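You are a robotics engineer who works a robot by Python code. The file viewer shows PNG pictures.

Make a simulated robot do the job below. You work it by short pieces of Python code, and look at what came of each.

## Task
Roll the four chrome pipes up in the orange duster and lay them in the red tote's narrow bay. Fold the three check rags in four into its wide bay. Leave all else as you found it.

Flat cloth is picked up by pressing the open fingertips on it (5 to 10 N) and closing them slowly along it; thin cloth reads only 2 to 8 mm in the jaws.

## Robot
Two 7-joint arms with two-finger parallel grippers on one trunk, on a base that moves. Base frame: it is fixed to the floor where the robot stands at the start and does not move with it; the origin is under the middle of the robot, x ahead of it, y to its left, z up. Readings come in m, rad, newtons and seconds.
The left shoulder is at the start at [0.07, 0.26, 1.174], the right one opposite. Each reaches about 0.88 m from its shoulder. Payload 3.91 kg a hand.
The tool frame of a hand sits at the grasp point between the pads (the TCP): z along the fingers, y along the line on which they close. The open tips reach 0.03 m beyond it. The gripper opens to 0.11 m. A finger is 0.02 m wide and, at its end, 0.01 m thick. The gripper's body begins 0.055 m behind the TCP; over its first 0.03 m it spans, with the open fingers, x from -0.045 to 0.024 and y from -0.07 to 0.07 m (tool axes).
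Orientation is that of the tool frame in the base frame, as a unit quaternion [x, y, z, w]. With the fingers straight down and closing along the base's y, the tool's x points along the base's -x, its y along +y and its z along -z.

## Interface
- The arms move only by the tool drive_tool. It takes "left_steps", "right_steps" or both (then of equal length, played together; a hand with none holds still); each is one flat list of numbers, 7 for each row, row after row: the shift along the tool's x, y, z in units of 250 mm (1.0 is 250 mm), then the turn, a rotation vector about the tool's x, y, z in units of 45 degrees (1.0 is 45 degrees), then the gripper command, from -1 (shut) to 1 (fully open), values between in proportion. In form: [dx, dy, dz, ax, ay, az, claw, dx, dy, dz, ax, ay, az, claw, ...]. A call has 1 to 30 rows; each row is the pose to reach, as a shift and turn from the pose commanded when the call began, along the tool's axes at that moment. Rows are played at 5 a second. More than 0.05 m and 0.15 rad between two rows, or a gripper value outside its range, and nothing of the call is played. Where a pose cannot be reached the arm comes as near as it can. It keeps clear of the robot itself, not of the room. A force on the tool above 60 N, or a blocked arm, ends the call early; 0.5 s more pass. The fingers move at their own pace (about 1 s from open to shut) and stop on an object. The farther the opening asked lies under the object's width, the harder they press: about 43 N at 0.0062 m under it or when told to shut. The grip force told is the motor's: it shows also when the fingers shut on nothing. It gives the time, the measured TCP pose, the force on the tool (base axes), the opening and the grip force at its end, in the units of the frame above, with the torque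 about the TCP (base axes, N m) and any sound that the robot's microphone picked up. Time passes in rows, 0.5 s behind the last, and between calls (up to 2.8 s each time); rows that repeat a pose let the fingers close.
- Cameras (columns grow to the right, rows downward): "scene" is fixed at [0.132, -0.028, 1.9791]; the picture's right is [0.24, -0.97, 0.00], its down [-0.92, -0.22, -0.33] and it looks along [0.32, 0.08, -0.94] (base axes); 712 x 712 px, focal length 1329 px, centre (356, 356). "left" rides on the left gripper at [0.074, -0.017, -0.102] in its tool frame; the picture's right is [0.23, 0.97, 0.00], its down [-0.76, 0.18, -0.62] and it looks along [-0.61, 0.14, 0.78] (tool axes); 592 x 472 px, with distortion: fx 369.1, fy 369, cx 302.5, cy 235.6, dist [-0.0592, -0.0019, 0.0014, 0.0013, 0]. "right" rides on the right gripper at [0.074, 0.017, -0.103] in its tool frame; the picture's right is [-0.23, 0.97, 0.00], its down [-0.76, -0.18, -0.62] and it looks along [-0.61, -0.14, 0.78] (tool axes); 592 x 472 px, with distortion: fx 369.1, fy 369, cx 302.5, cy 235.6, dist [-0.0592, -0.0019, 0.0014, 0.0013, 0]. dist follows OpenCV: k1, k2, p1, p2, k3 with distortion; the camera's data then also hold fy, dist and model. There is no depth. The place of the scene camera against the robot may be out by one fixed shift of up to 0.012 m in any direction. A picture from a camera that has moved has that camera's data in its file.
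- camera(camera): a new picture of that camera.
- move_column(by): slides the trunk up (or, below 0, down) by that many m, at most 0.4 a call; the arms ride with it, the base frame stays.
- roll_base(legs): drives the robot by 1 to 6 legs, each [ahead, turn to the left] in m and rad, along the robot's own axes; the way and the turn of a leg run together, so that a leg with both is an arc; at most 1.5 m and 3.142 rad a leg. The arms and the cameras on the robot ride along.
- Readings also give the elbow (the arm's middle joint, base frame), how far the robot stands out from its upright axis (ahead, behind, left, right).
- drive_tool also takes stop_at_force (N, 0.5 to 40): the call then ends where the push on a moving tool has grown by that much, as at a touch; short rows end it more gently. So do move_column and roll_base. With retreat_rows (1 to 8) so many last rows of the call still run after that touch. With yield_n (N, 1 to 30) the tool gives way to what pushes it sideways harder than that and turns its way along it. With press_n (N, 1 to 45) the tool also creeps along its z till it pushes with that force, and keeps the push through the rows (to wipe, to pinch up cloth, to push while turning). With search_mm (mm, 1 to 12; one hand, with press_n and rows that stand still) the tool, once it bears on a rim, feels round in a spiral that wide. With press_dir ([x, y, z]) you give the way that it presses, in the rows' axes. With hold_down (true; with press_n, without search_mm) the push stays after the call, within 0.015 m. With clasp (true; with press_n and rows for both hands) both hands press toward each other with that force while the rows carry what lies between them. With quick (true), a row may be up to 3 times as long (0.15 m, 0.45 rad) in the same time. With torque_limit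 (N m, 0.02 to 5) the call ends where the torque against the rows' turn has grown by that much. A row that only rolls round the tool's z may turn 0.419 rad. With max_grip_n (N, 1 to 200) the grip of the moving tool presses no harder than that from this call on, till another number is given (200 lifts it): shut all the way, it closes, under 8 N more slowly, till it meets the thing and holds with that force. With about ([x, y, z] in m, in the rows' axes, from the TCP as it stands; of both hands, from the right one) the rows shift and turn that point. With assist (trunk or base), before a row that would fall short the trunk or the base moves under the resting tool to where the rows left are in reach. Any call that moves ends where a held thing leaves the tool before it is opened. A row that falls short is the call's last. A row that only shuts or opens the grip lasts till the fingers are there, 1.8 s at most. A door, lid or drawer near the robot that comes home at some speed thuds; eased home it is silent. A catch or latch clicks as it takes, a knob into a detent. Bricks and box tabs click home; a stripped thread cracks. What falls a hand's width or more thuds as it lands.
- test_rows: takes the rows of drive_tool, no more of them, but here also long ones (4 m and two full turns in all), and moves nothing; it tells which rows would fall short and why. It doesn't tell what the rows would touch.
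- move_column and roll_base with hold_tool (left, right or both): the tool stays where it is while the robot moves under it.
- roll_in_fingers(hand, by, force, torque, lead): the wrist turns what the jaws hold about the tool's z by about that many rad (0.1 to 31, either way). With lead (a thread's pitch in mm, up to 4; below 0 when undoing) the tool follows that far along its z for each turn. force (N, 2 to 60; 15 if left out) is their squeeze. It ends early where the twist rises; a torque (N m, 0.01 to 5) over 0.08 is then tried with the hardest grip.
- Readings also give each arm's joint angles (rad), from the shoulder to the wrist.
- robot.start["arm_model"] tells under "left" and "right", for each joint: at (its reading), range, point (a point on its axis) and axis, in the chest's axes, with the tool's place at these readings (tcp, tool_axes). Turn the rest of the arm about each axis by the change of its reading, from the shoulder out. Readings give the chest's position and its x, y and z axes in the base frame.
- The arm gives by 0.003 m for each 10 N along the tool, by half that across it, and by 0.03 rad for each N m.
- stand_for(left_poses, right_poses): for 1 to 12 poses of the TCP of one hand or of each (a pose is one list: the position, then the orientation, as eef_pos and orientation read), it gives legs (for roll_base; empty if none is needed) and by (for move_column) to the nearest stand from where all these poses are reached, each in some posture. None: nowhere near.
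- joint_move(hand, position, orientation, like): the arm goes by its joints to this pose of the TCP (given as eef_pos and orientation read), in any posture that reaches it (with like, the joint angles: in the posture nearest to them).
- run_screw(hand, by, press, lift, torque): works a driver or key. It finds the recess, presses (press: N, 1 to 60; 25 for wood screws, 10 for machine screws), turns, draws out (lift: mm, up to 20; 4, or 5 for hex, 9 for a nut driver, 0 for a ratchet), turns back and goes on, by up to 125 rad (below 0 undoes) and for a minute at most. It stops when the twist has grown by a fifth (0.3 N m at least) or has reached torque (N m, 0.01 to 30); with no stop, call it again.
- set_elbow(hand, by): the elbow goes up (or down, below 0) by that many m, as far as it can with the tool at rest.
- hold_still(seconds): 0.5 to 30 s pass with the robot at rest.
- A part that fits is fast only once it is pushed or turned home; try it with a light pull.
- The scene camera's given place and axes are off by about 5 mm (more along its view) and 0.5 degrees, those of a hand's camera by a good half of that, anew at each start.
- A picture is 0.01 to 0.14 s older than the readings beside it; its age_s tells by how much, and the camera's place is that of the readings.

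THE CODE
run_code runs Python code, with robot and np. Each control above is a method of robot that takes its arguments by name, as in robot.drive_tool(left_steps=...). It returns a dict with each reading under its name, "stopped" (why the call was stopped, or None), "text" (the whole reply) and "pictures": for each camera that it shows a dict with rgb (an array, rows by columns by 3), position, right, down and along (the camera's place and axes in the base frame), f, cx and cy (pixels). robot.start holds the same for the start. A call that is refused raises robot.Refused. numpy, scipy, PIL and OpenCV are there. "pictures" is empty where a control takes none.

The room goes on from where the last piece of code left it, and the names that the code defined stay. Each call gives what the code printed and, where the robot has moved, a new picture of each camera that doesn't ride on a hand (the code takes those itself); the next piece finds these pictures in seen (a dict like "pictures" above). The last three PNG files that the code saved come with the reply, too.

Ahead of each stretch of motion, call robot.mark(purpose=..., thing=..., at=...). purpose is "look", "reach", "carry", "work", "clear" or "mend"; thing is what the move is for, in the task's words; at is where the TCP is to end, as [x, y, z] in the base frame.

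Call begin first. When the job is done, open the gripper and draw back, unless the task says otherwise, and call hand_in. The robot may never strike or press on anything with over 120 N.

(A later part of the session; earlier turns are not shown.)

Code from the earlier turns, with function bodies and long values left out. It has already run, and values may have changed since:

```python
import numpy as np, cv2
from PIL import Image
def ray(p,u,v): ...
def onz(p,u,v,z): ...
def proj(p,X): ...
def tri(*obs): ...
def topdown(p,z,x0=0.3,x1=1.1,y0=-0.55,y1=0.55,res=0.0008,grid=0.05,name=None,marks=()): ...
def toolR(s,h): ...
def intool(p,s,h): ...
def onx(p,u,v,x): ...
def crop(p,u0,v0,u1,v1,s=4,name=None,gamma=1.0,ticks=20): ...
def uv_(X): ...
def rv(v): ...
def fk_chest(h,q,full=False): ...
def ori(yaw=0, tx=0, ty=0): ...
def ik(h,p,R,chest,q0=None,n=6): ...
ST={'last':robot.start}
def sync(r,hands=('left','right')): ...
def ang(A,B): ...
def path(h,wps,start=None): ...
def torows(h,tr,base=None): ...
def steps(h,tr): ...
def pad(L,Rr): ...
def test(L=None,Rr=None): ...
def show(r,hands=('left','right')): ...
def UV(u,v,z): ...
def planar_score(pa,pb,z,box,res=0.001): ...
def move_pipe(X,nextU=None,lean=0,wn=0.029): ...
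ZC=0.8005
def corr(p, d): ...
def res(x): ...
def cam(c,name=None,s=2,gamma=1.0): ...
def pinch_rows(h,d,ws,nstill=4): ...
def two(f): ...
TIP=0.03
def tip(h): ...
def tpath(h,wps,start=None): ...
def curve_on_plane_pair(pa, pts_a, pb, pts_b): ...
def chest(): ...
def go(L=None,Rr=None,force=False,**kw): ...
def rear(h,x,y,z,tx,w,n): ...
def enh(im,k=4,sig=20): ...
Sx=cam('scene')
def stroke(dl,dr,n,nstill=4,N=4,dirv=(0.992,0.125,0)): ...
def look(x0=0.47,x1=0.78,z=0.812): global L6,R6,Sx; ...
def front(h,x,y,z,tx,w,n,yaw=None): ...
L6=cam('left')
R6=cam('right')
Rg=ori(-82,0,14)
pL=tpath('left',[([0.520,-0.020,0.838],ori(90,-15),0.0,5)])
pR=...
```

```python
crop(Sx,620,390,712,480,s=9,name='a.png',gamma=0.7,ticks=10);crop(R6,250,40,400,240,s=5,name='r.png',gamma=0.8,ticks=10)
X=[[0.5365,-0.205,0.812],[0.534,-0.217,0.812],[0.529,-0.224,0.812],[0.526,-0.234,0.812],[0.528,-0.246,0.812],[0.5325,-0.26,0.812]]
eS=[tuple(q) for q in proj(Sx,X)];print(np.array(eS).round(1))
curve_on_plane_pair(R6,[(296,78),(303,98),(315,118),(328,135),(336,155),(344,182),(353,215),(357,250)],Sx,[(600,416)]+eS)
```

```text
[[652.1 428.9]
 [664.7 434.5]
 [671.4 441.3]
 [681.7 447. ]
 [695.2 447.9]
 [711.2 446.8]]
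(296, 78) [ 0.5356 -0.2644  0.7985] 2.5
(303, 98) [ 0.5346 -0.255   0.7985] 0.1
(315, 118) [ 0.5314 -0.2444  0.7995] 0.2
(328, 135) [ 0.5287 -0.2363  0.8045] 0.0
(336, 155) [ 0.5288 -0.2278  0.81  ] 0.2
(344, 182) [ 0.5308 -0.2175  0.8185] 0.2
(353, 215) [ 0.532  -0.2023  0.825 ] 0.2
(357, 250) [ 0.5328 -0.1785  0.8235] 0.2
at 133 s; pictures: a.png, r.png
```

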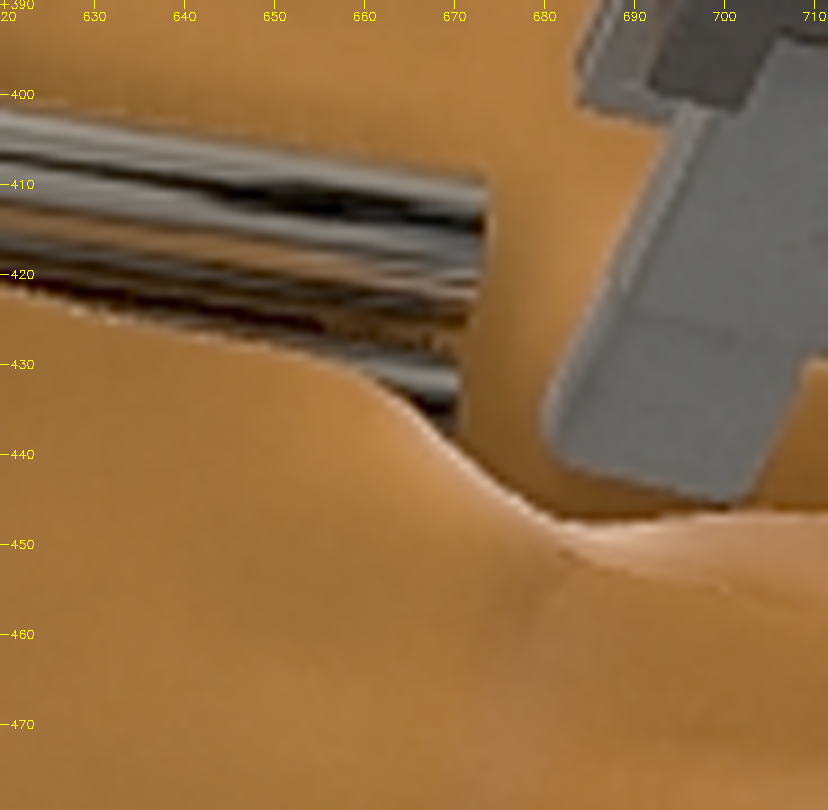

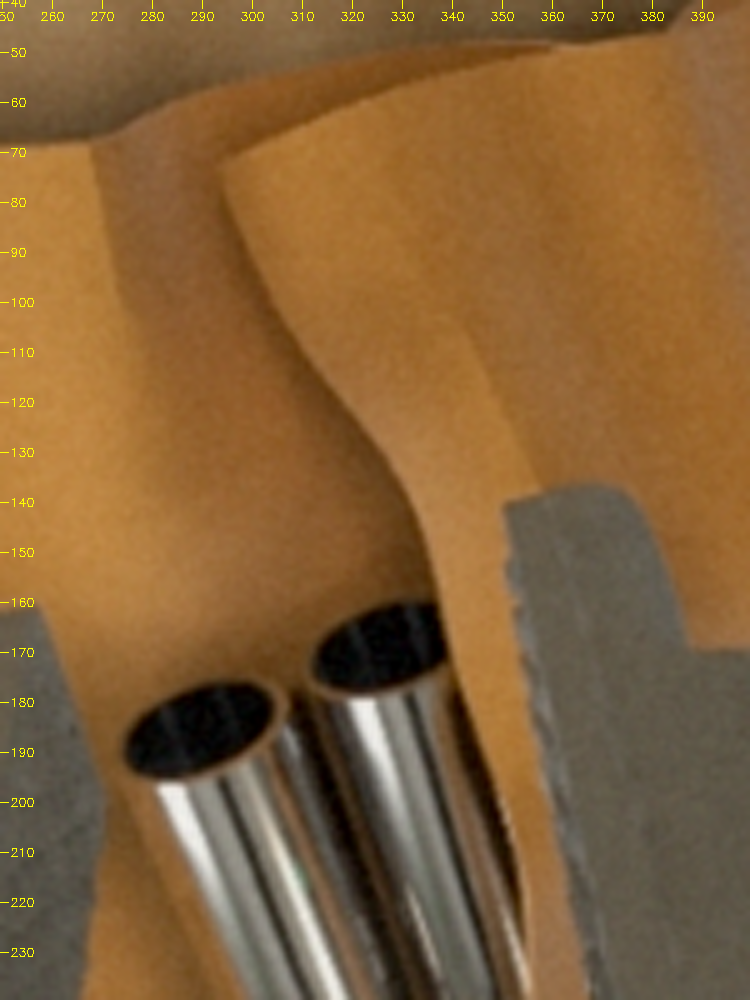

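```python
pL=tpath('left',[([0.523,-0.016,0.856],ori(90,-12),0.0,5)])
pR=tpath('right',[front('right',0.566,-0.20,0.828,-18,0.04,3),front('right',0.553,-0.18,0.8225,-16,0.04,3),front('right',0.527,-0.18,0.8222,-16,0.04,6),front('right',0.521,-0.18,0.827,-18,0.038,3)])
r=go(pL,pR)
L6=cam('left');R6=cam('right')
crop(R6,160,10,440,290,s=4,name='r.png',gamma=0.8)
Sx=cam('scene');crop(Sx,420,330,712,530,s=4,name='a.png',gamma=0.8)
```

```text
t 136.9 stopped: None | ["left joints allow a turn about the tool's z of: [5.061, -1.047]", "right joints allow a turn about the tool's z of: [1.571, -4.538]"]
  left [ 0.5292 -0.0157  0.8854] err [-0.      0.0003  0.0001] 0.001 F [-0.1, -0.2, -0.2] w 0.0016 25.8 q [1.749, 0.082, -1.93, 1.859, -1.129, 0.276, 1.874]
  right [ 0.512  -0.1804  0.8616] err [-0.0002 -0.0004  0.0002] 0.006 F [-0.1, 0.1, -0.2] w 0.0371 0.0 q [1.686, 0.29, -1.969, 1.901, -1.215, 0.304, 1.484]
at 137 s; pictures: scene, r.png, a.png
```

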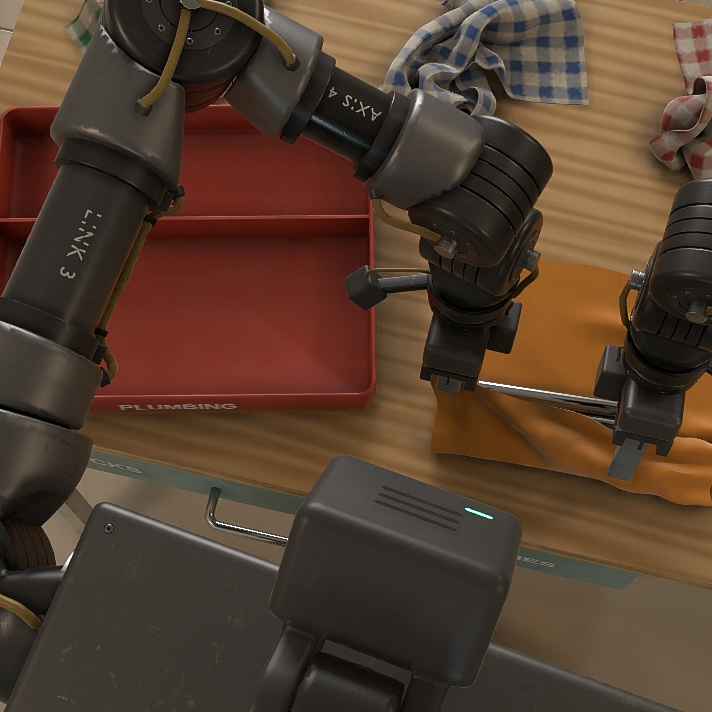

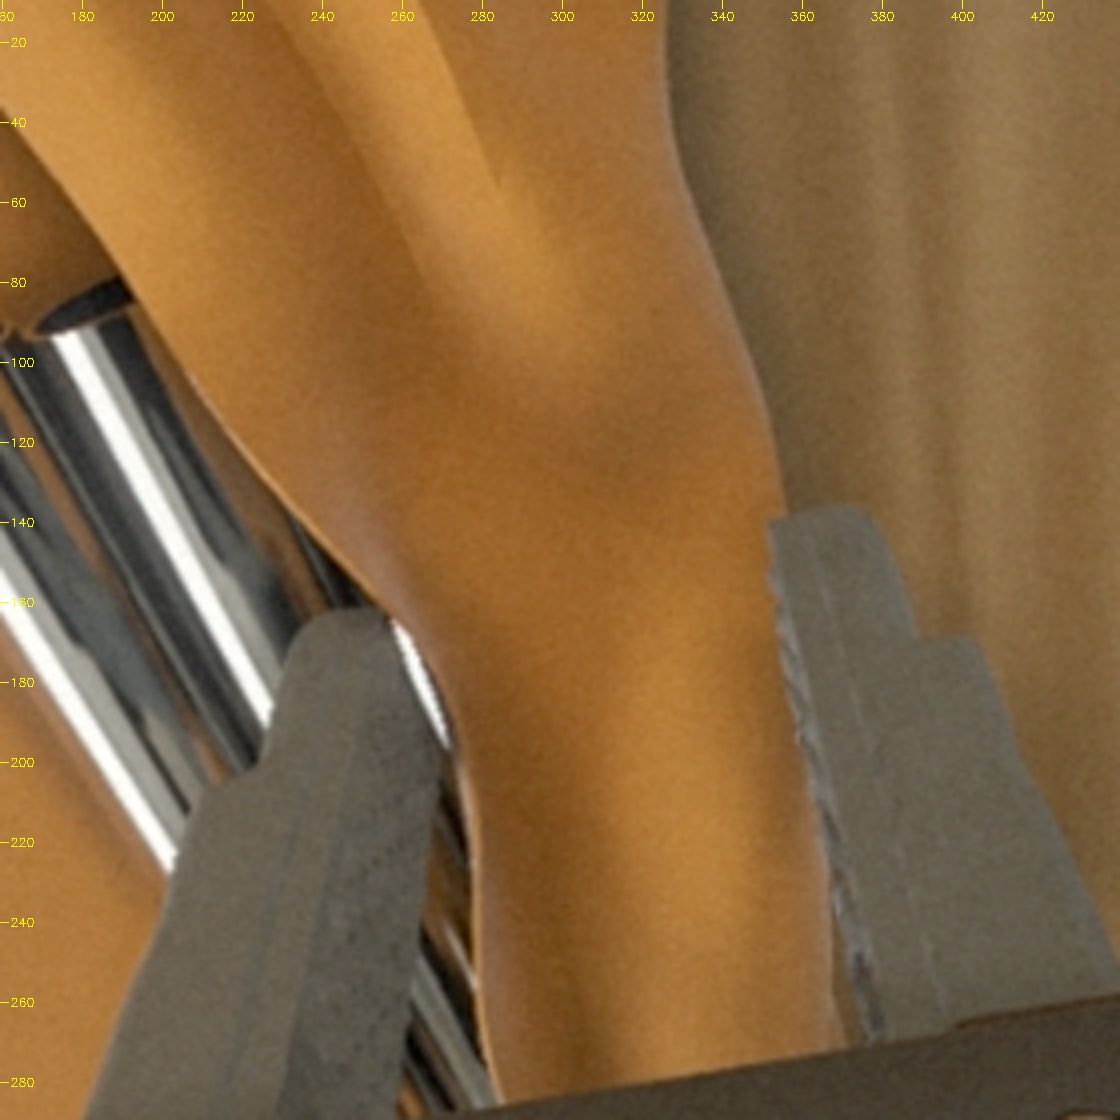

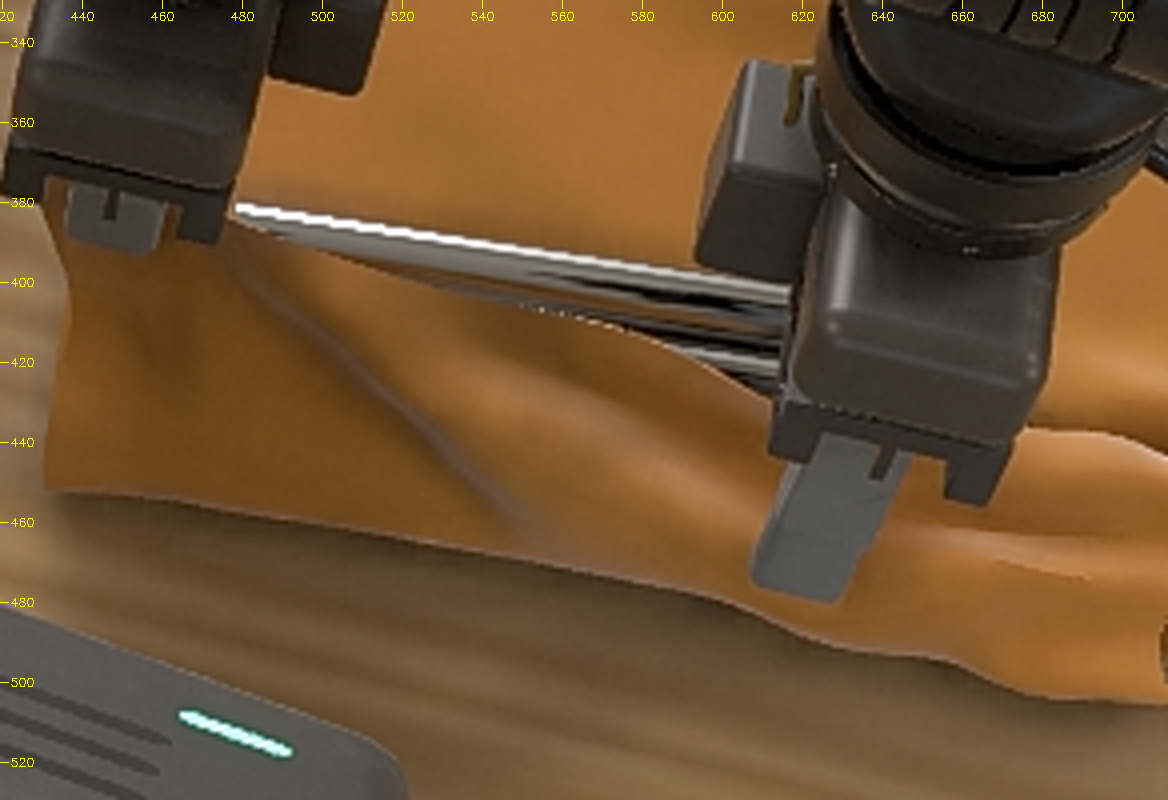

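```python
pR=tpath('right',[front('right',0.5235,-0.18,0.829,-14,0.018,3),front('right',0.5235,-0.18,0.8215,-10,0.016,3),front('right',0.519,-0.18,0.8212,-8,0.0,4),front('right',0.519,-0.18,0.8212,-8,0.0,1)])
r=go(None,pR)
R6=cam('right')
crop(R6,160,10,440,290,s=4,name='r.png',gamma=0.8)
```

```text
t 139.8 stopped: None | ["right joints allow a turn about the tool's z of: [1.396, -4.538]"]
  right [ 0.5232 -0.1802  0.8511] err [ 0.     -0.0002  0.0002] 0.007 F [-0.1, 0.2, -0.2] w 0.0016 26.6 q [1.693, 0.295, -1.991, 1.988, -1.175, 0.089, 1.559]
at 140 s; pictures: scene, r.png
```

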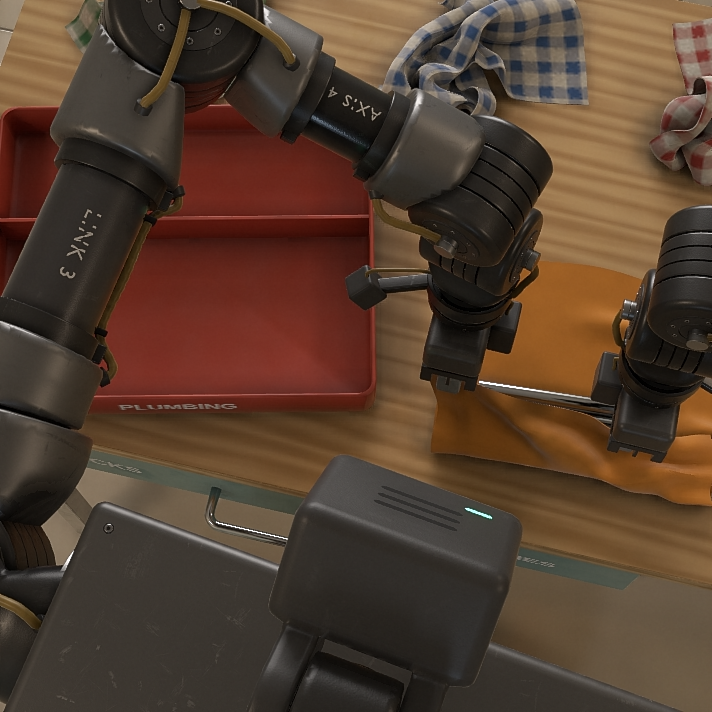

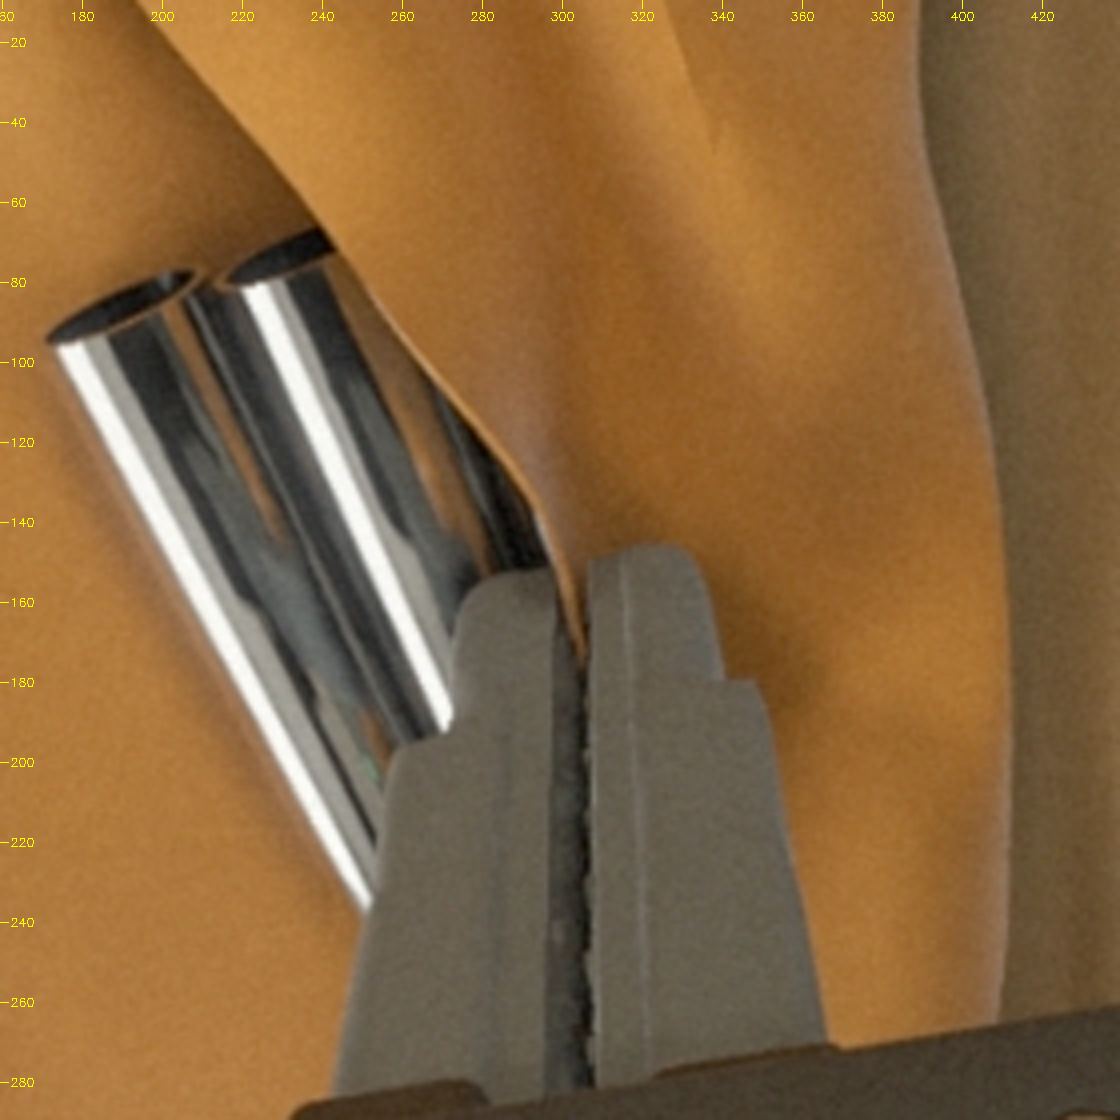

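```python
robot.mark(purpose='work',thing='orange duster',at=[0.57,-0.018,0.85])
pL=tpath('left',[([0.545,-0.018,0.835],ori(90,-20),0.0,5),([0.558,-0.017,0.820],ori(90,-26),0.0,4)])
pR=tpath('right',[([0.545,-0.18,0.830],ori(-90,-18),0.0,5),([0.570,-0.179,0.8225],ori(-90,-26),0.0,4)])
r=go(pL,pR)
look(x0=0.44,x1=0.74)
```

```text
t 142.1 stopped: None | ["left joints allow a turn about the tool's z of: [4.887, -1.571]", "right joints allow a turn about the tool's z of: [1.92, -4.363]"]
  left [ 0.5706 -0.0176  0.8474] err [-0.0006 -0.0006  0.0004] 0.005 F [-0.4, -0.4, 0.3] w 0.0016 26.0 q [1.651, 0.024, -2.04, 1.45, -1.134, 0.585, 1.532]
  right [ 0.5825 -0.1795  0.8499] err [-0.0007 -0.0005  0.0004] 0.009 F [-0.3, 0.1, -0.4] w 0.0016 26.6 q [1.669, 0.134, -2.084, 1.415, -1.272, 0.585, 1.126]
at 142 s; pictures: scene, l.png, r.png, a.png
```

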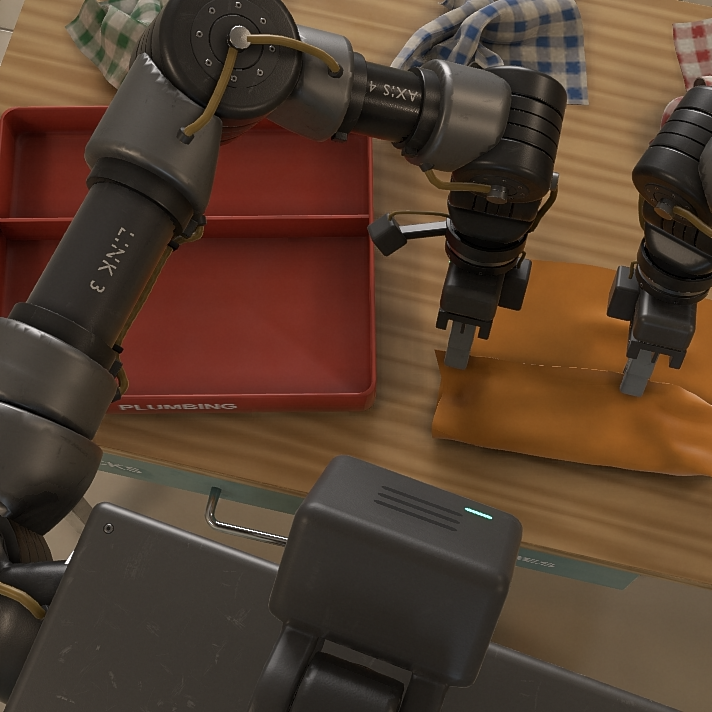

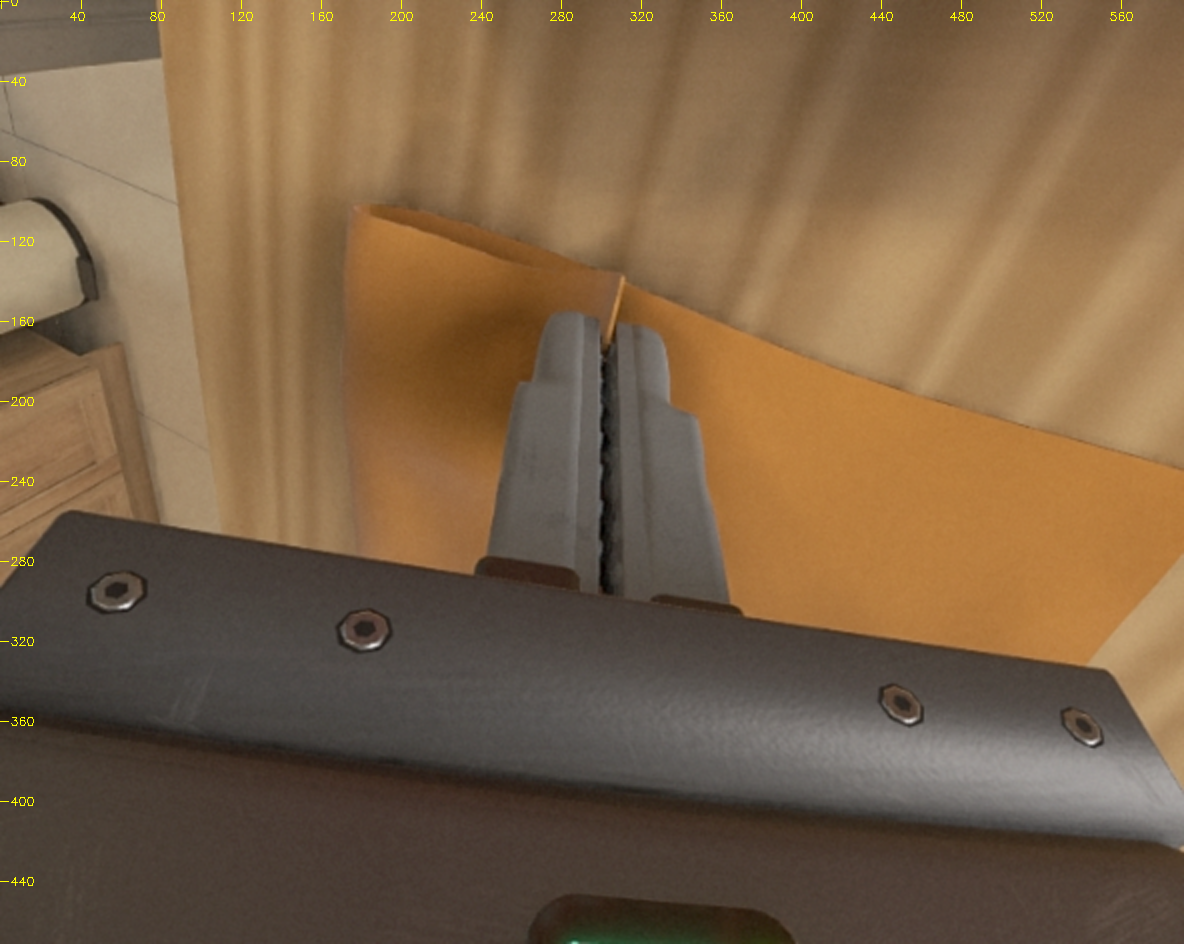

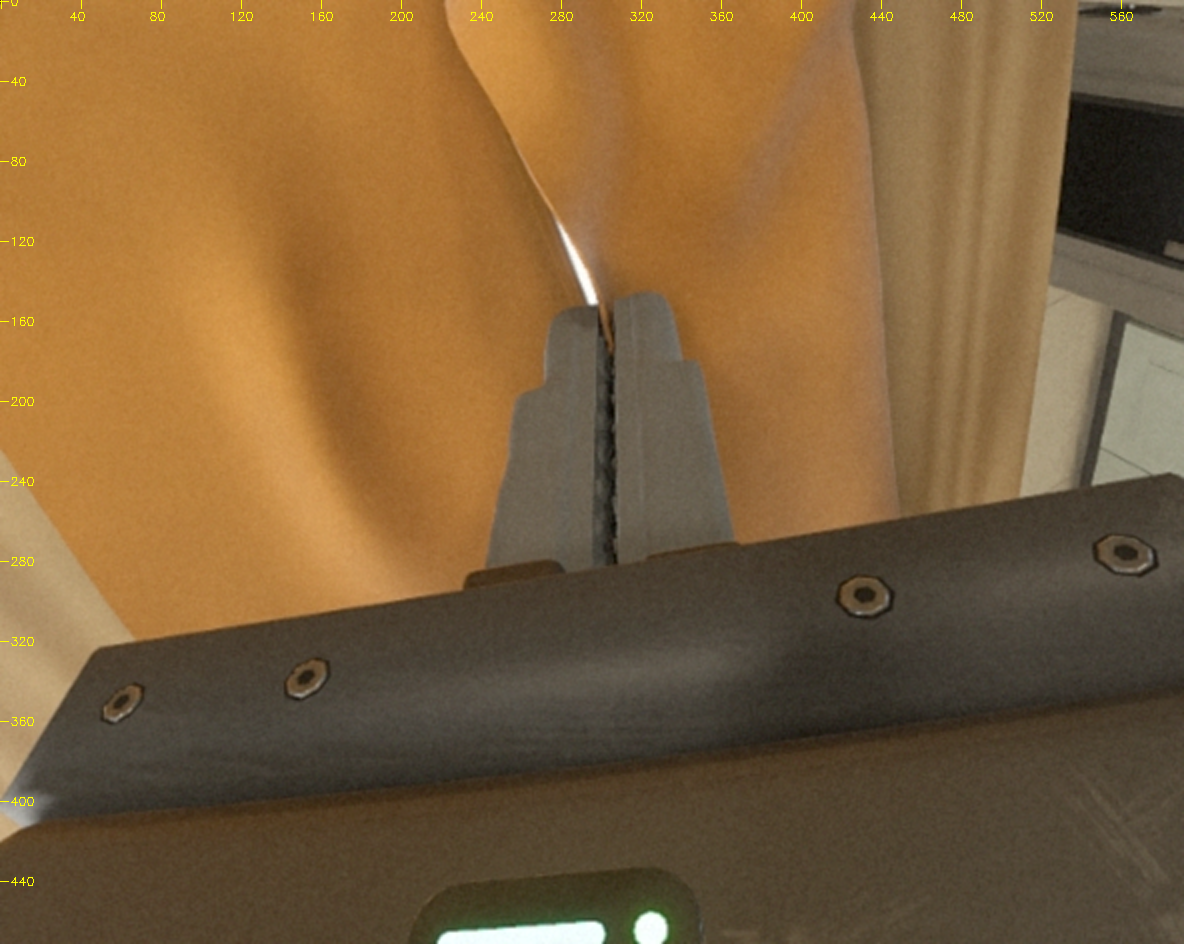

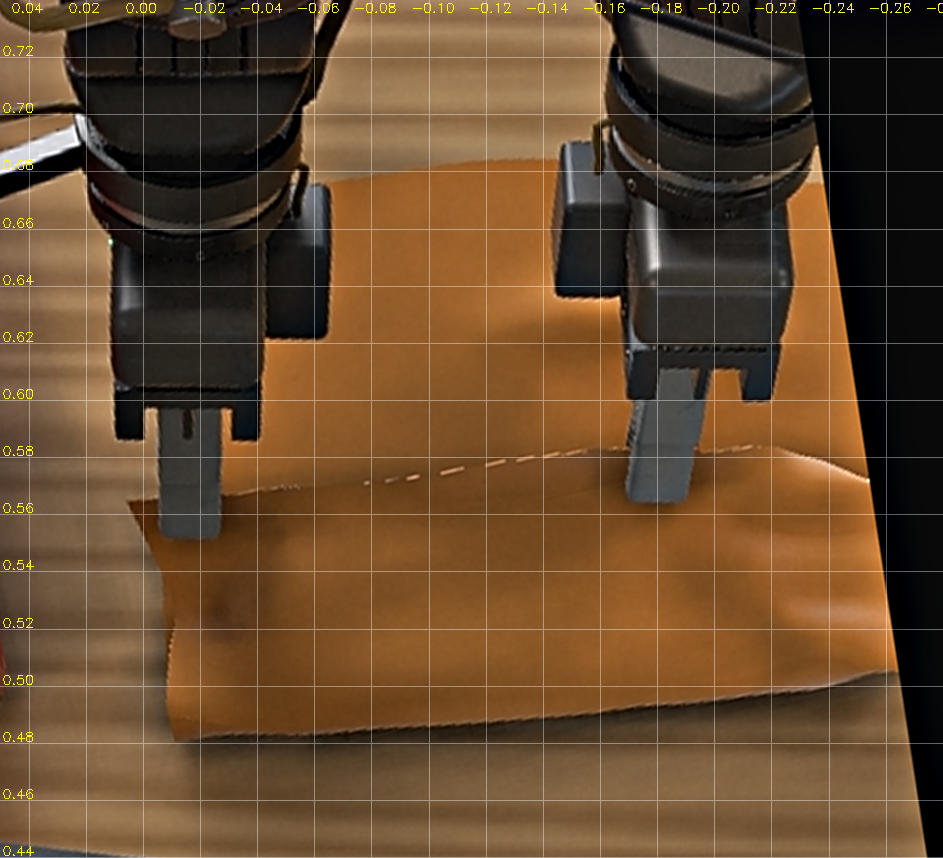

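```python
robot.mark(purpose='reach',thing='orange duster',at=[0.668,-0.03,0.85])
pL=tpath('left',[([0.560,-0.017,0.822],ori(90,-26),0.014,3),([0.577,-0.017,0.826],ori(88,-24),0.016,3),([0.615,-0.022,0.85],ori(50,-15),0.04,6),([0.664,-0.03,0.825],ori(0,-8),0.05,9)])
pR=tpath('right',[([0.572,-0.179,0.825],ori(-90,-26),0.014,3),([0.589,-0.181,0.829],ori(-88,-24),0.016,3),([0.625,-0.215,0.852],ori(-50,-15),0.04,6),([0.672,-0.243,0.825],ori(0,-8),0.05,9)])
r=go(pL,pR)
look(x0=0.44,x1=0.74)
```

```text
t 147.1 stopped: None | ["left joints allow a turn about the tool's z of: [3.142, -3.316]", "right joints allow a turn about the tool's z of: [3.665, -2.618]"]
  left [ 0.6686 -0.0297  0.8549] err [0.0004 0.0003 0.0002] 0.003 F [-0.4, -0.1, -0.1] w 0.0484 0.0 q [1.78, -0.082, -2.262, 1.306, -0.93, 0.513, -0.03]
  right [ 0.6757 -0.2438  0.8547] err [-0.0005 -0.0008 -0.    ] 0.005 F [0.1, 0.0, 0.0] w 0.0484 0.1 q [1.752, 0.208, -2.217, 1.332, -1.086, 0.429, -0.546]
at 147 s; pictures: scene, l.png, r.png, a.png
```

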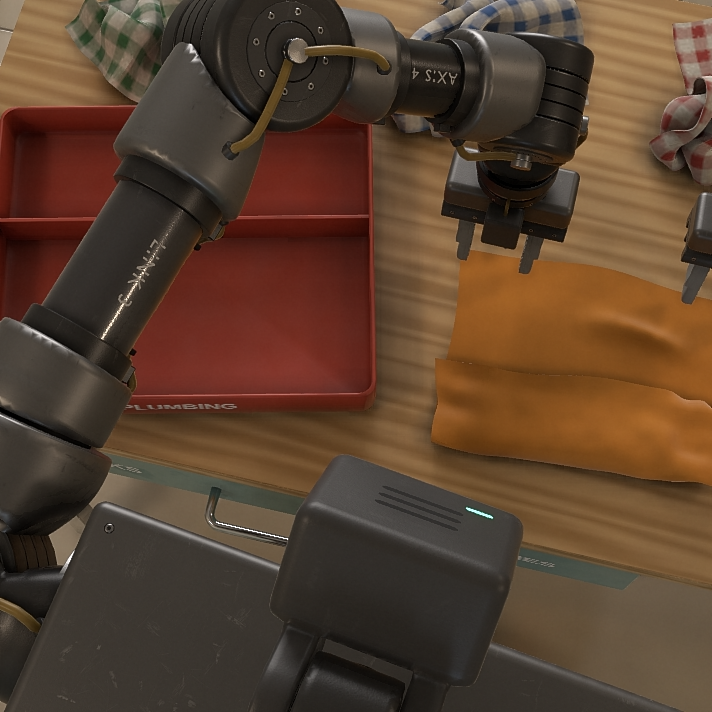

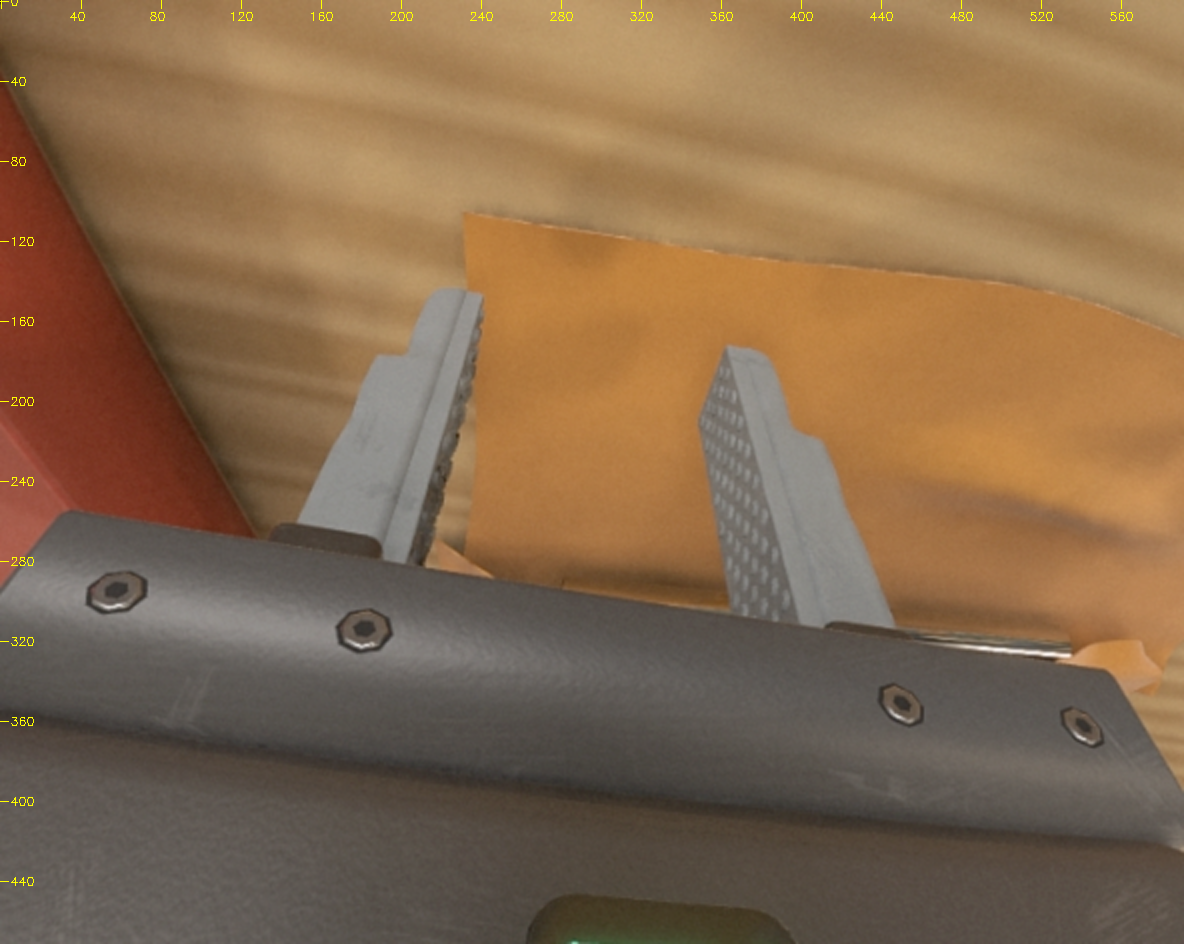

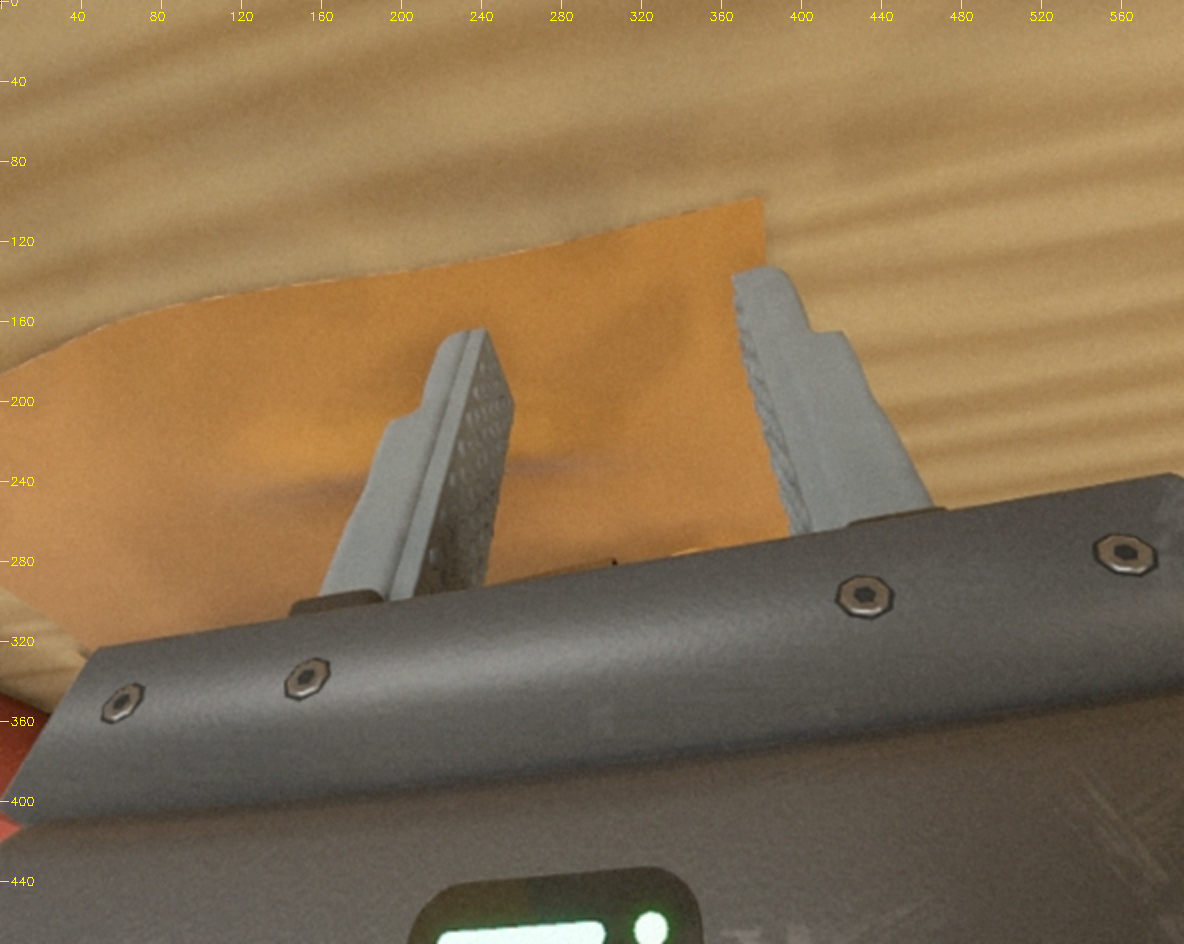

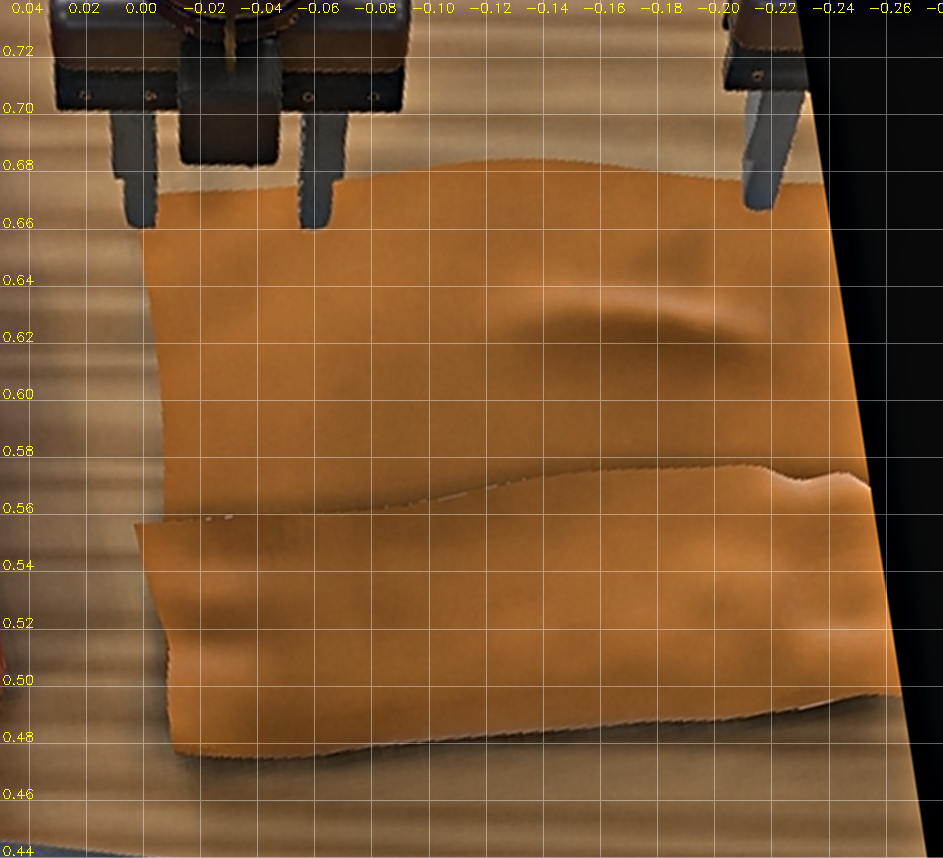

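```python
cl=onz(L6,231,106,ZC);cr=onz(R6,380,99,ZC);print(cl,cr,onz(L6,360,126,ZC),onz(L6,236,170,ZC),onz(R6,240,131,ZC),onz(R6,384,160,ZC))
print('pipe4',onz(L6,281,289,0.81),onz(L6,535,324,0.81))
W=0.052
gl=np.array([cl[0]-0.009,cl[1]-0.009-W/2,0.8035]);gr=np.array([cr[0]-0.011,cr[1]+0.009+W/2,0.8035])
sync(r)
r=go(tpath('left',[(gl,ori(0,-4),W,4)]),tpath('right',[(gr,ori(0,-4),W,4)]))
robot.mark(purpose='work',thing='orange duster',at=list(gl+[0,-W/2,0.03]))
ws=list(np.arange(W-0.005,0.004,-0.005))+[0.0,0.0,0.0]
r=go(pinch_rows('left',[0,-0.8,0],ws,5),pinch_rows('right',[0,0.8,0],ws,5),press_n=7)
look(x0=0.44,x1=0.74)
```

```text
[0.6768 0.0058 0.8005] [ 0.6827 -0.2765  0.8005] [ 0.6807 -0.0505  0.8005] [0.6436 0.0003 0.8005] [ 0.6825 -0.2146  0.8005] [ 0.6511 -0.2758  0.8005]
pipe4 [ 0.5648 -0.0375  0.81  ] [ 0.5682 -0.2227  0.81  ]
t 148.4 stopped: None | ["left joints allow a turn about the tool's z of: [3.142, -3.316]", "right joints allow a turn about the tool's z of: [3.665, -2.618]"]
  left [ 0.6699 -0.0293  0.8339] err [ 0.     -0.0001  0.0005] 0.002 F [-0.4, -0.1, 0.0] w 0.0515 0.0 q [1.735, -0.068, -2.234, 1.333, -0.944, 0.377, -0.021]
  right [ 0.6739 -0.2416  0.8334] err [ 0.0001 -0.0001 -0.    ] 0.002 F [0.1, -0.2, 0.3] w 0.0515 0.1 q [1.719, 0.236, -2.204, 1.396, -1.035, 0.302, -0.497]
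t 152.0 stopped: None | ["left joints allow a turn about the tool's z of: [3.142, -3.316]", "right joints allow a turn about the tool's z of: [3.665, -2.618]"]
  left [ 0.6689 -0.0488  0.8319] err [-0.001   0.     -0.0015] 0.005 F [-1.0, 1.2, 7.8] w 0.0022 27.7 q [1.717, -0.119, -2.232, 1.264, -0.955, 0.405, -0.023]
  right [ 0.6733 -0.2224  0.8319] err [-0.0005 -0.0005 -0.0015] 0.009 F [0.3, -1.6, 5.6] w 0.0022 25.3 q [1.707, 0.194, -2.19, 1.379, -1.047, 0.298, -0.468]
at 152 s; pictures: scene, l.png, r.png, a.png
```

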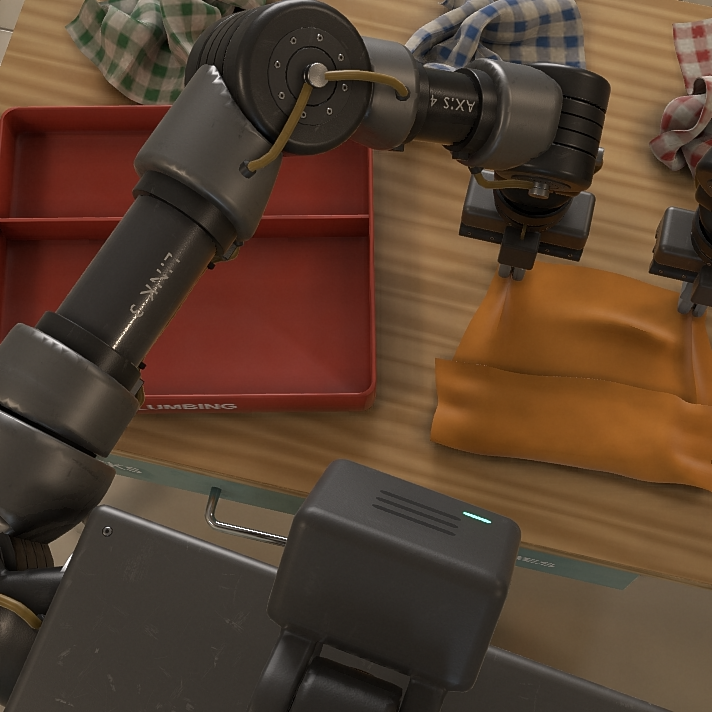

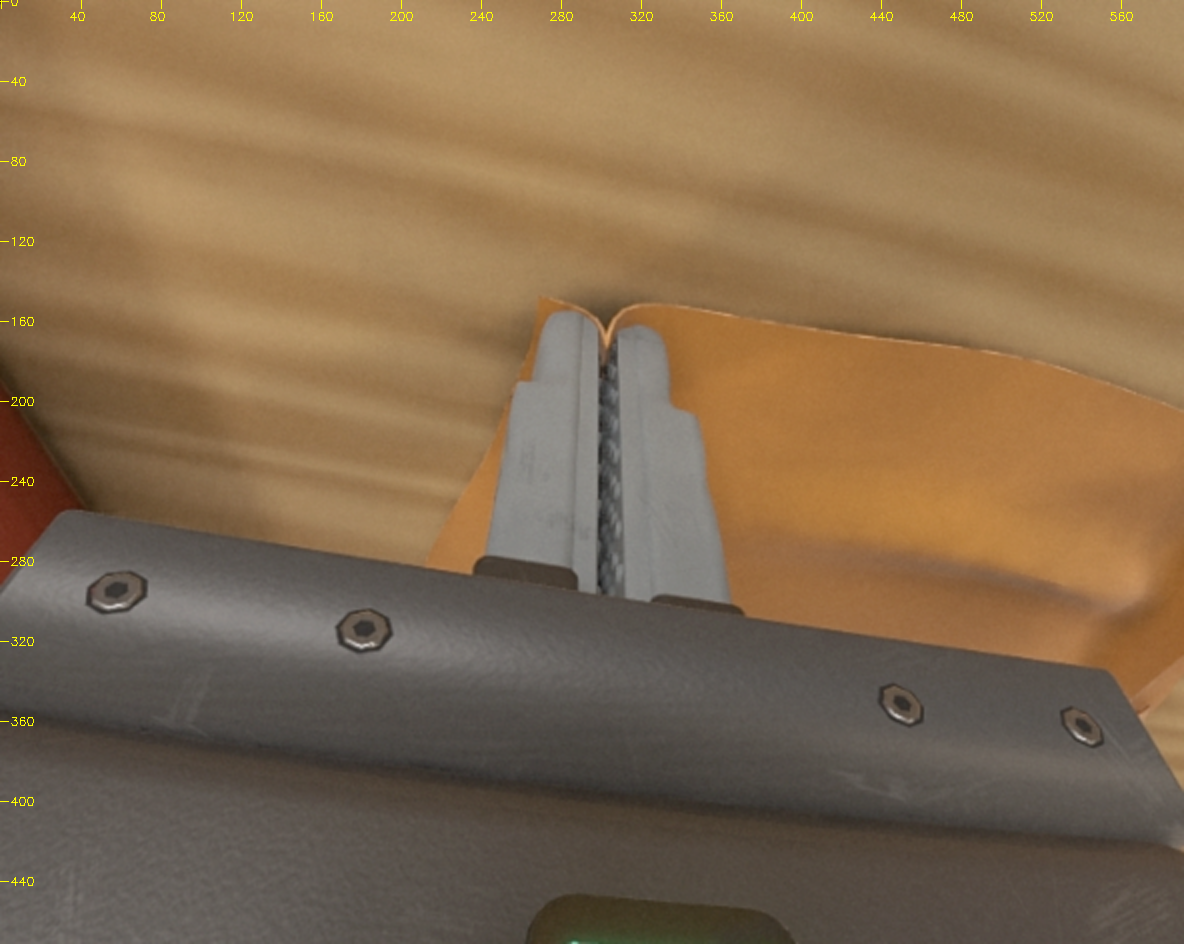

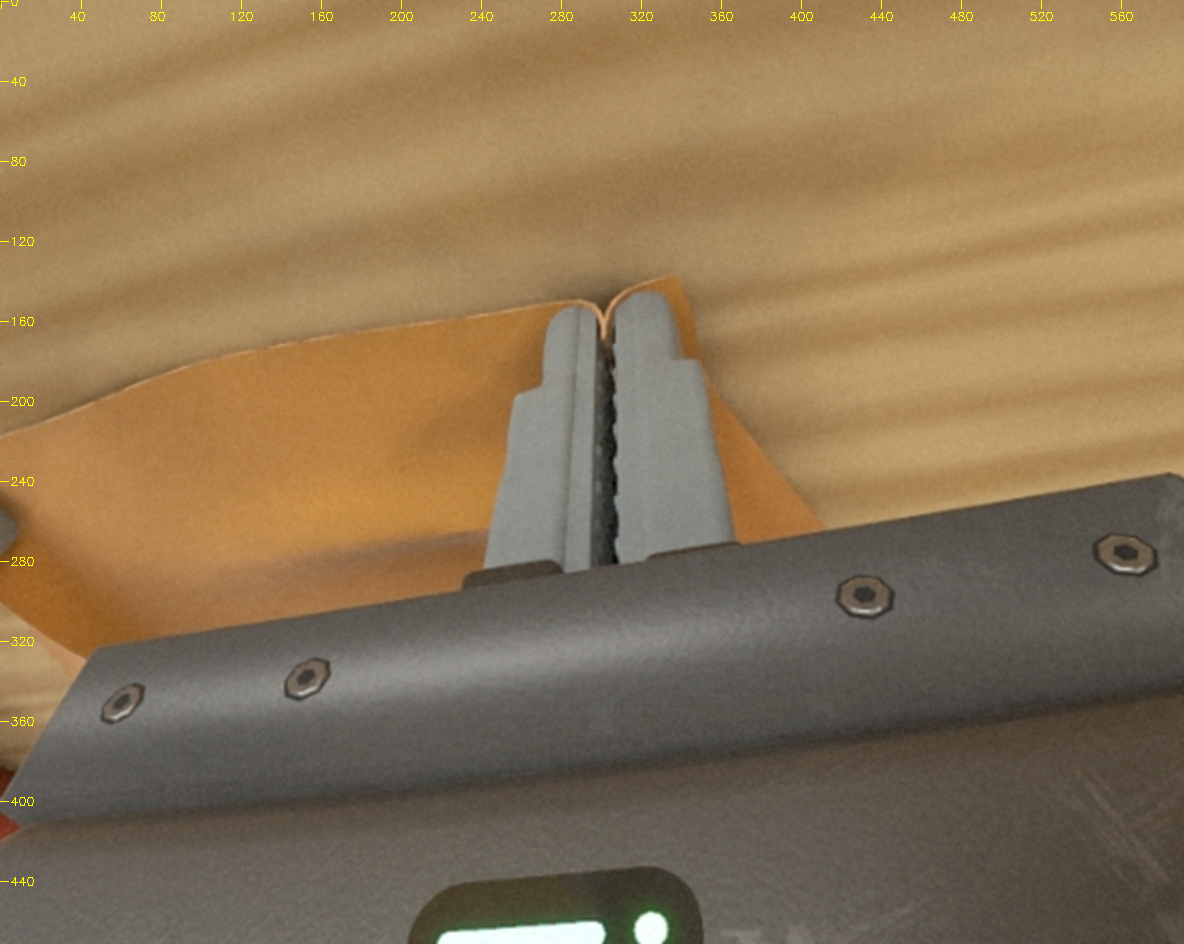

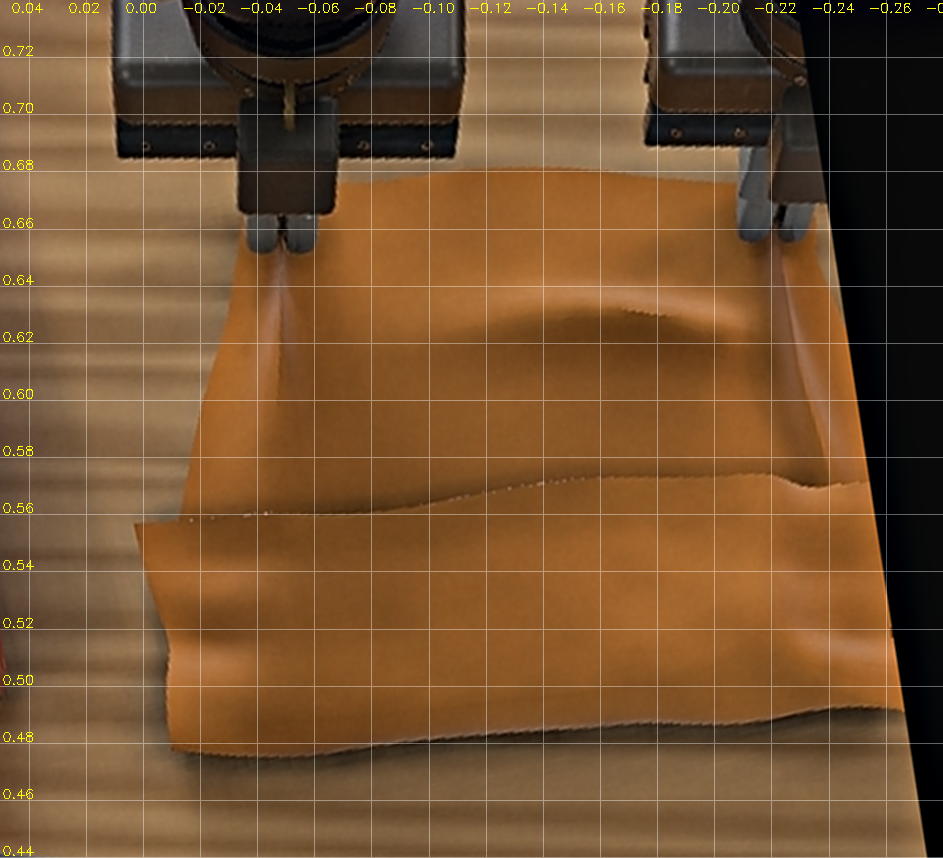

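```python
c0=chest()
for dx,dz in[(0,0),(0,0.1),(0,0.2),(-0.1,0),(-0.1,0.1),(-0.15,-0.1),(-0.2,0)]:
    c=(c0[0]+[dx,-dx*0.1,dz],c0[1]);s=''
    for h,y in(('left',-0.049),('right',-0.222)):
        q=np.array(ST['last'][h+'_joint angles']);s+=' | '+h
        for x,z,tx in[(0.667,0.803,-4),(0.6,0.89,15),(0.54,0.90,30),(0.49,0.86,45),(0.48,0.82,55),(0.48,0.812,65)]:
            R=ori(0,tx);e,q=ik(h,np.array([x,y,z])-TIP*R[:,2],R,c,q0=q,n=1);s+=' %.2f'%e
        s+=' '+str(q.round(1))
    print(dx,dz,s)
```

```text
0 0  | left 0.00 0.00 0.00 0.31 0.51 0.68 [ 1.6 -0.4 -2.2  2.2 -1.4 -0.7  1.1] | right 0.00 0.00 0.02 0.42 0.49 0.04 [ 0.4  0.6 -1.2  2.5 -1.4 -2.  -0.5]
0 0.1  | left 0.00 0.00 0.00 0.31 0.46 0.61 [ 1.3 -0.4 -2.4  2.  -1.4 -1.1  1. ] | right 0.00 0.00 0.00 0.00 0.00 0.07 [ 1.1  0.2 -2.5  2.2 -0.7 -2.  -0.1]
0 0.2  | left 0.00 0.00 0.00 0.21 0.30 0.00 [ 0.7 -0.2 -2.3  1.4 -0.4 -1.9 -0.4] | right 0.00 0.00 0.00 0.00 0.00 0.00 [ 0.9  0.1 -2.5  1.7 -1.  -2.   0.4]
-0.1 0  | left 0.03 0.00 0.00 0.07 0.26 0.41 [ 1.6 -0.4 -2.3  2.  -1.4 -0.8  1. ] | right 0.00 0.00 0.00 0.00 0.00 0.00 [ 1.3  0.5 -2.1  2.3 -1.  -1.8 -0.2]
-0.1 0.1  | left 0.12 0.00 0.00 0.06 0.20 0.33 [ 1.3 -0.4 -2.5  1.7 -1.4 -1.1  0.9] | right 0.05 0.00 0.00 0.00 0.00 0.00 [ 1.3  0.2 -2.5  2.  -0.9 -1.8  0.2]
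-0.15 -0.1  | left 0.16 0.00 0.00 0.00 0.10 0.27 [ 1.9 -0.4 -2.2  2.1 -1.4 -0.7  1. ] | right 0.12 0.00 0.00 0.00 0.00 0.00 [ 1.6  0.6 -2.2  2.4 -0.3 -1.6 -0.8]
-0.2 0  | left 0.39 0.00 0.00 0.00 0.01 0.14 [ 1.6 -0.4 -2.4  1.7 -1.4 -0.9  0.9] | right 0.33 0.00 0.00 0.00 0.00 0.00 [ 0.6  0.6 -1.5  2.   0.9 -1.  -2.6]
at 152 s; pictures: none, as the robot has not moved
```

```python
import inspect
look()
Image.fromarray(enh(topdown(Sx,0.812,x0=0.40,x1=1.02,y0=-0.32,y1=0.5,res=0.0008,grid=0.05),2)).save('a.png')
```

```text
at 152 s; pictures: l.png, r.png, a.png
```

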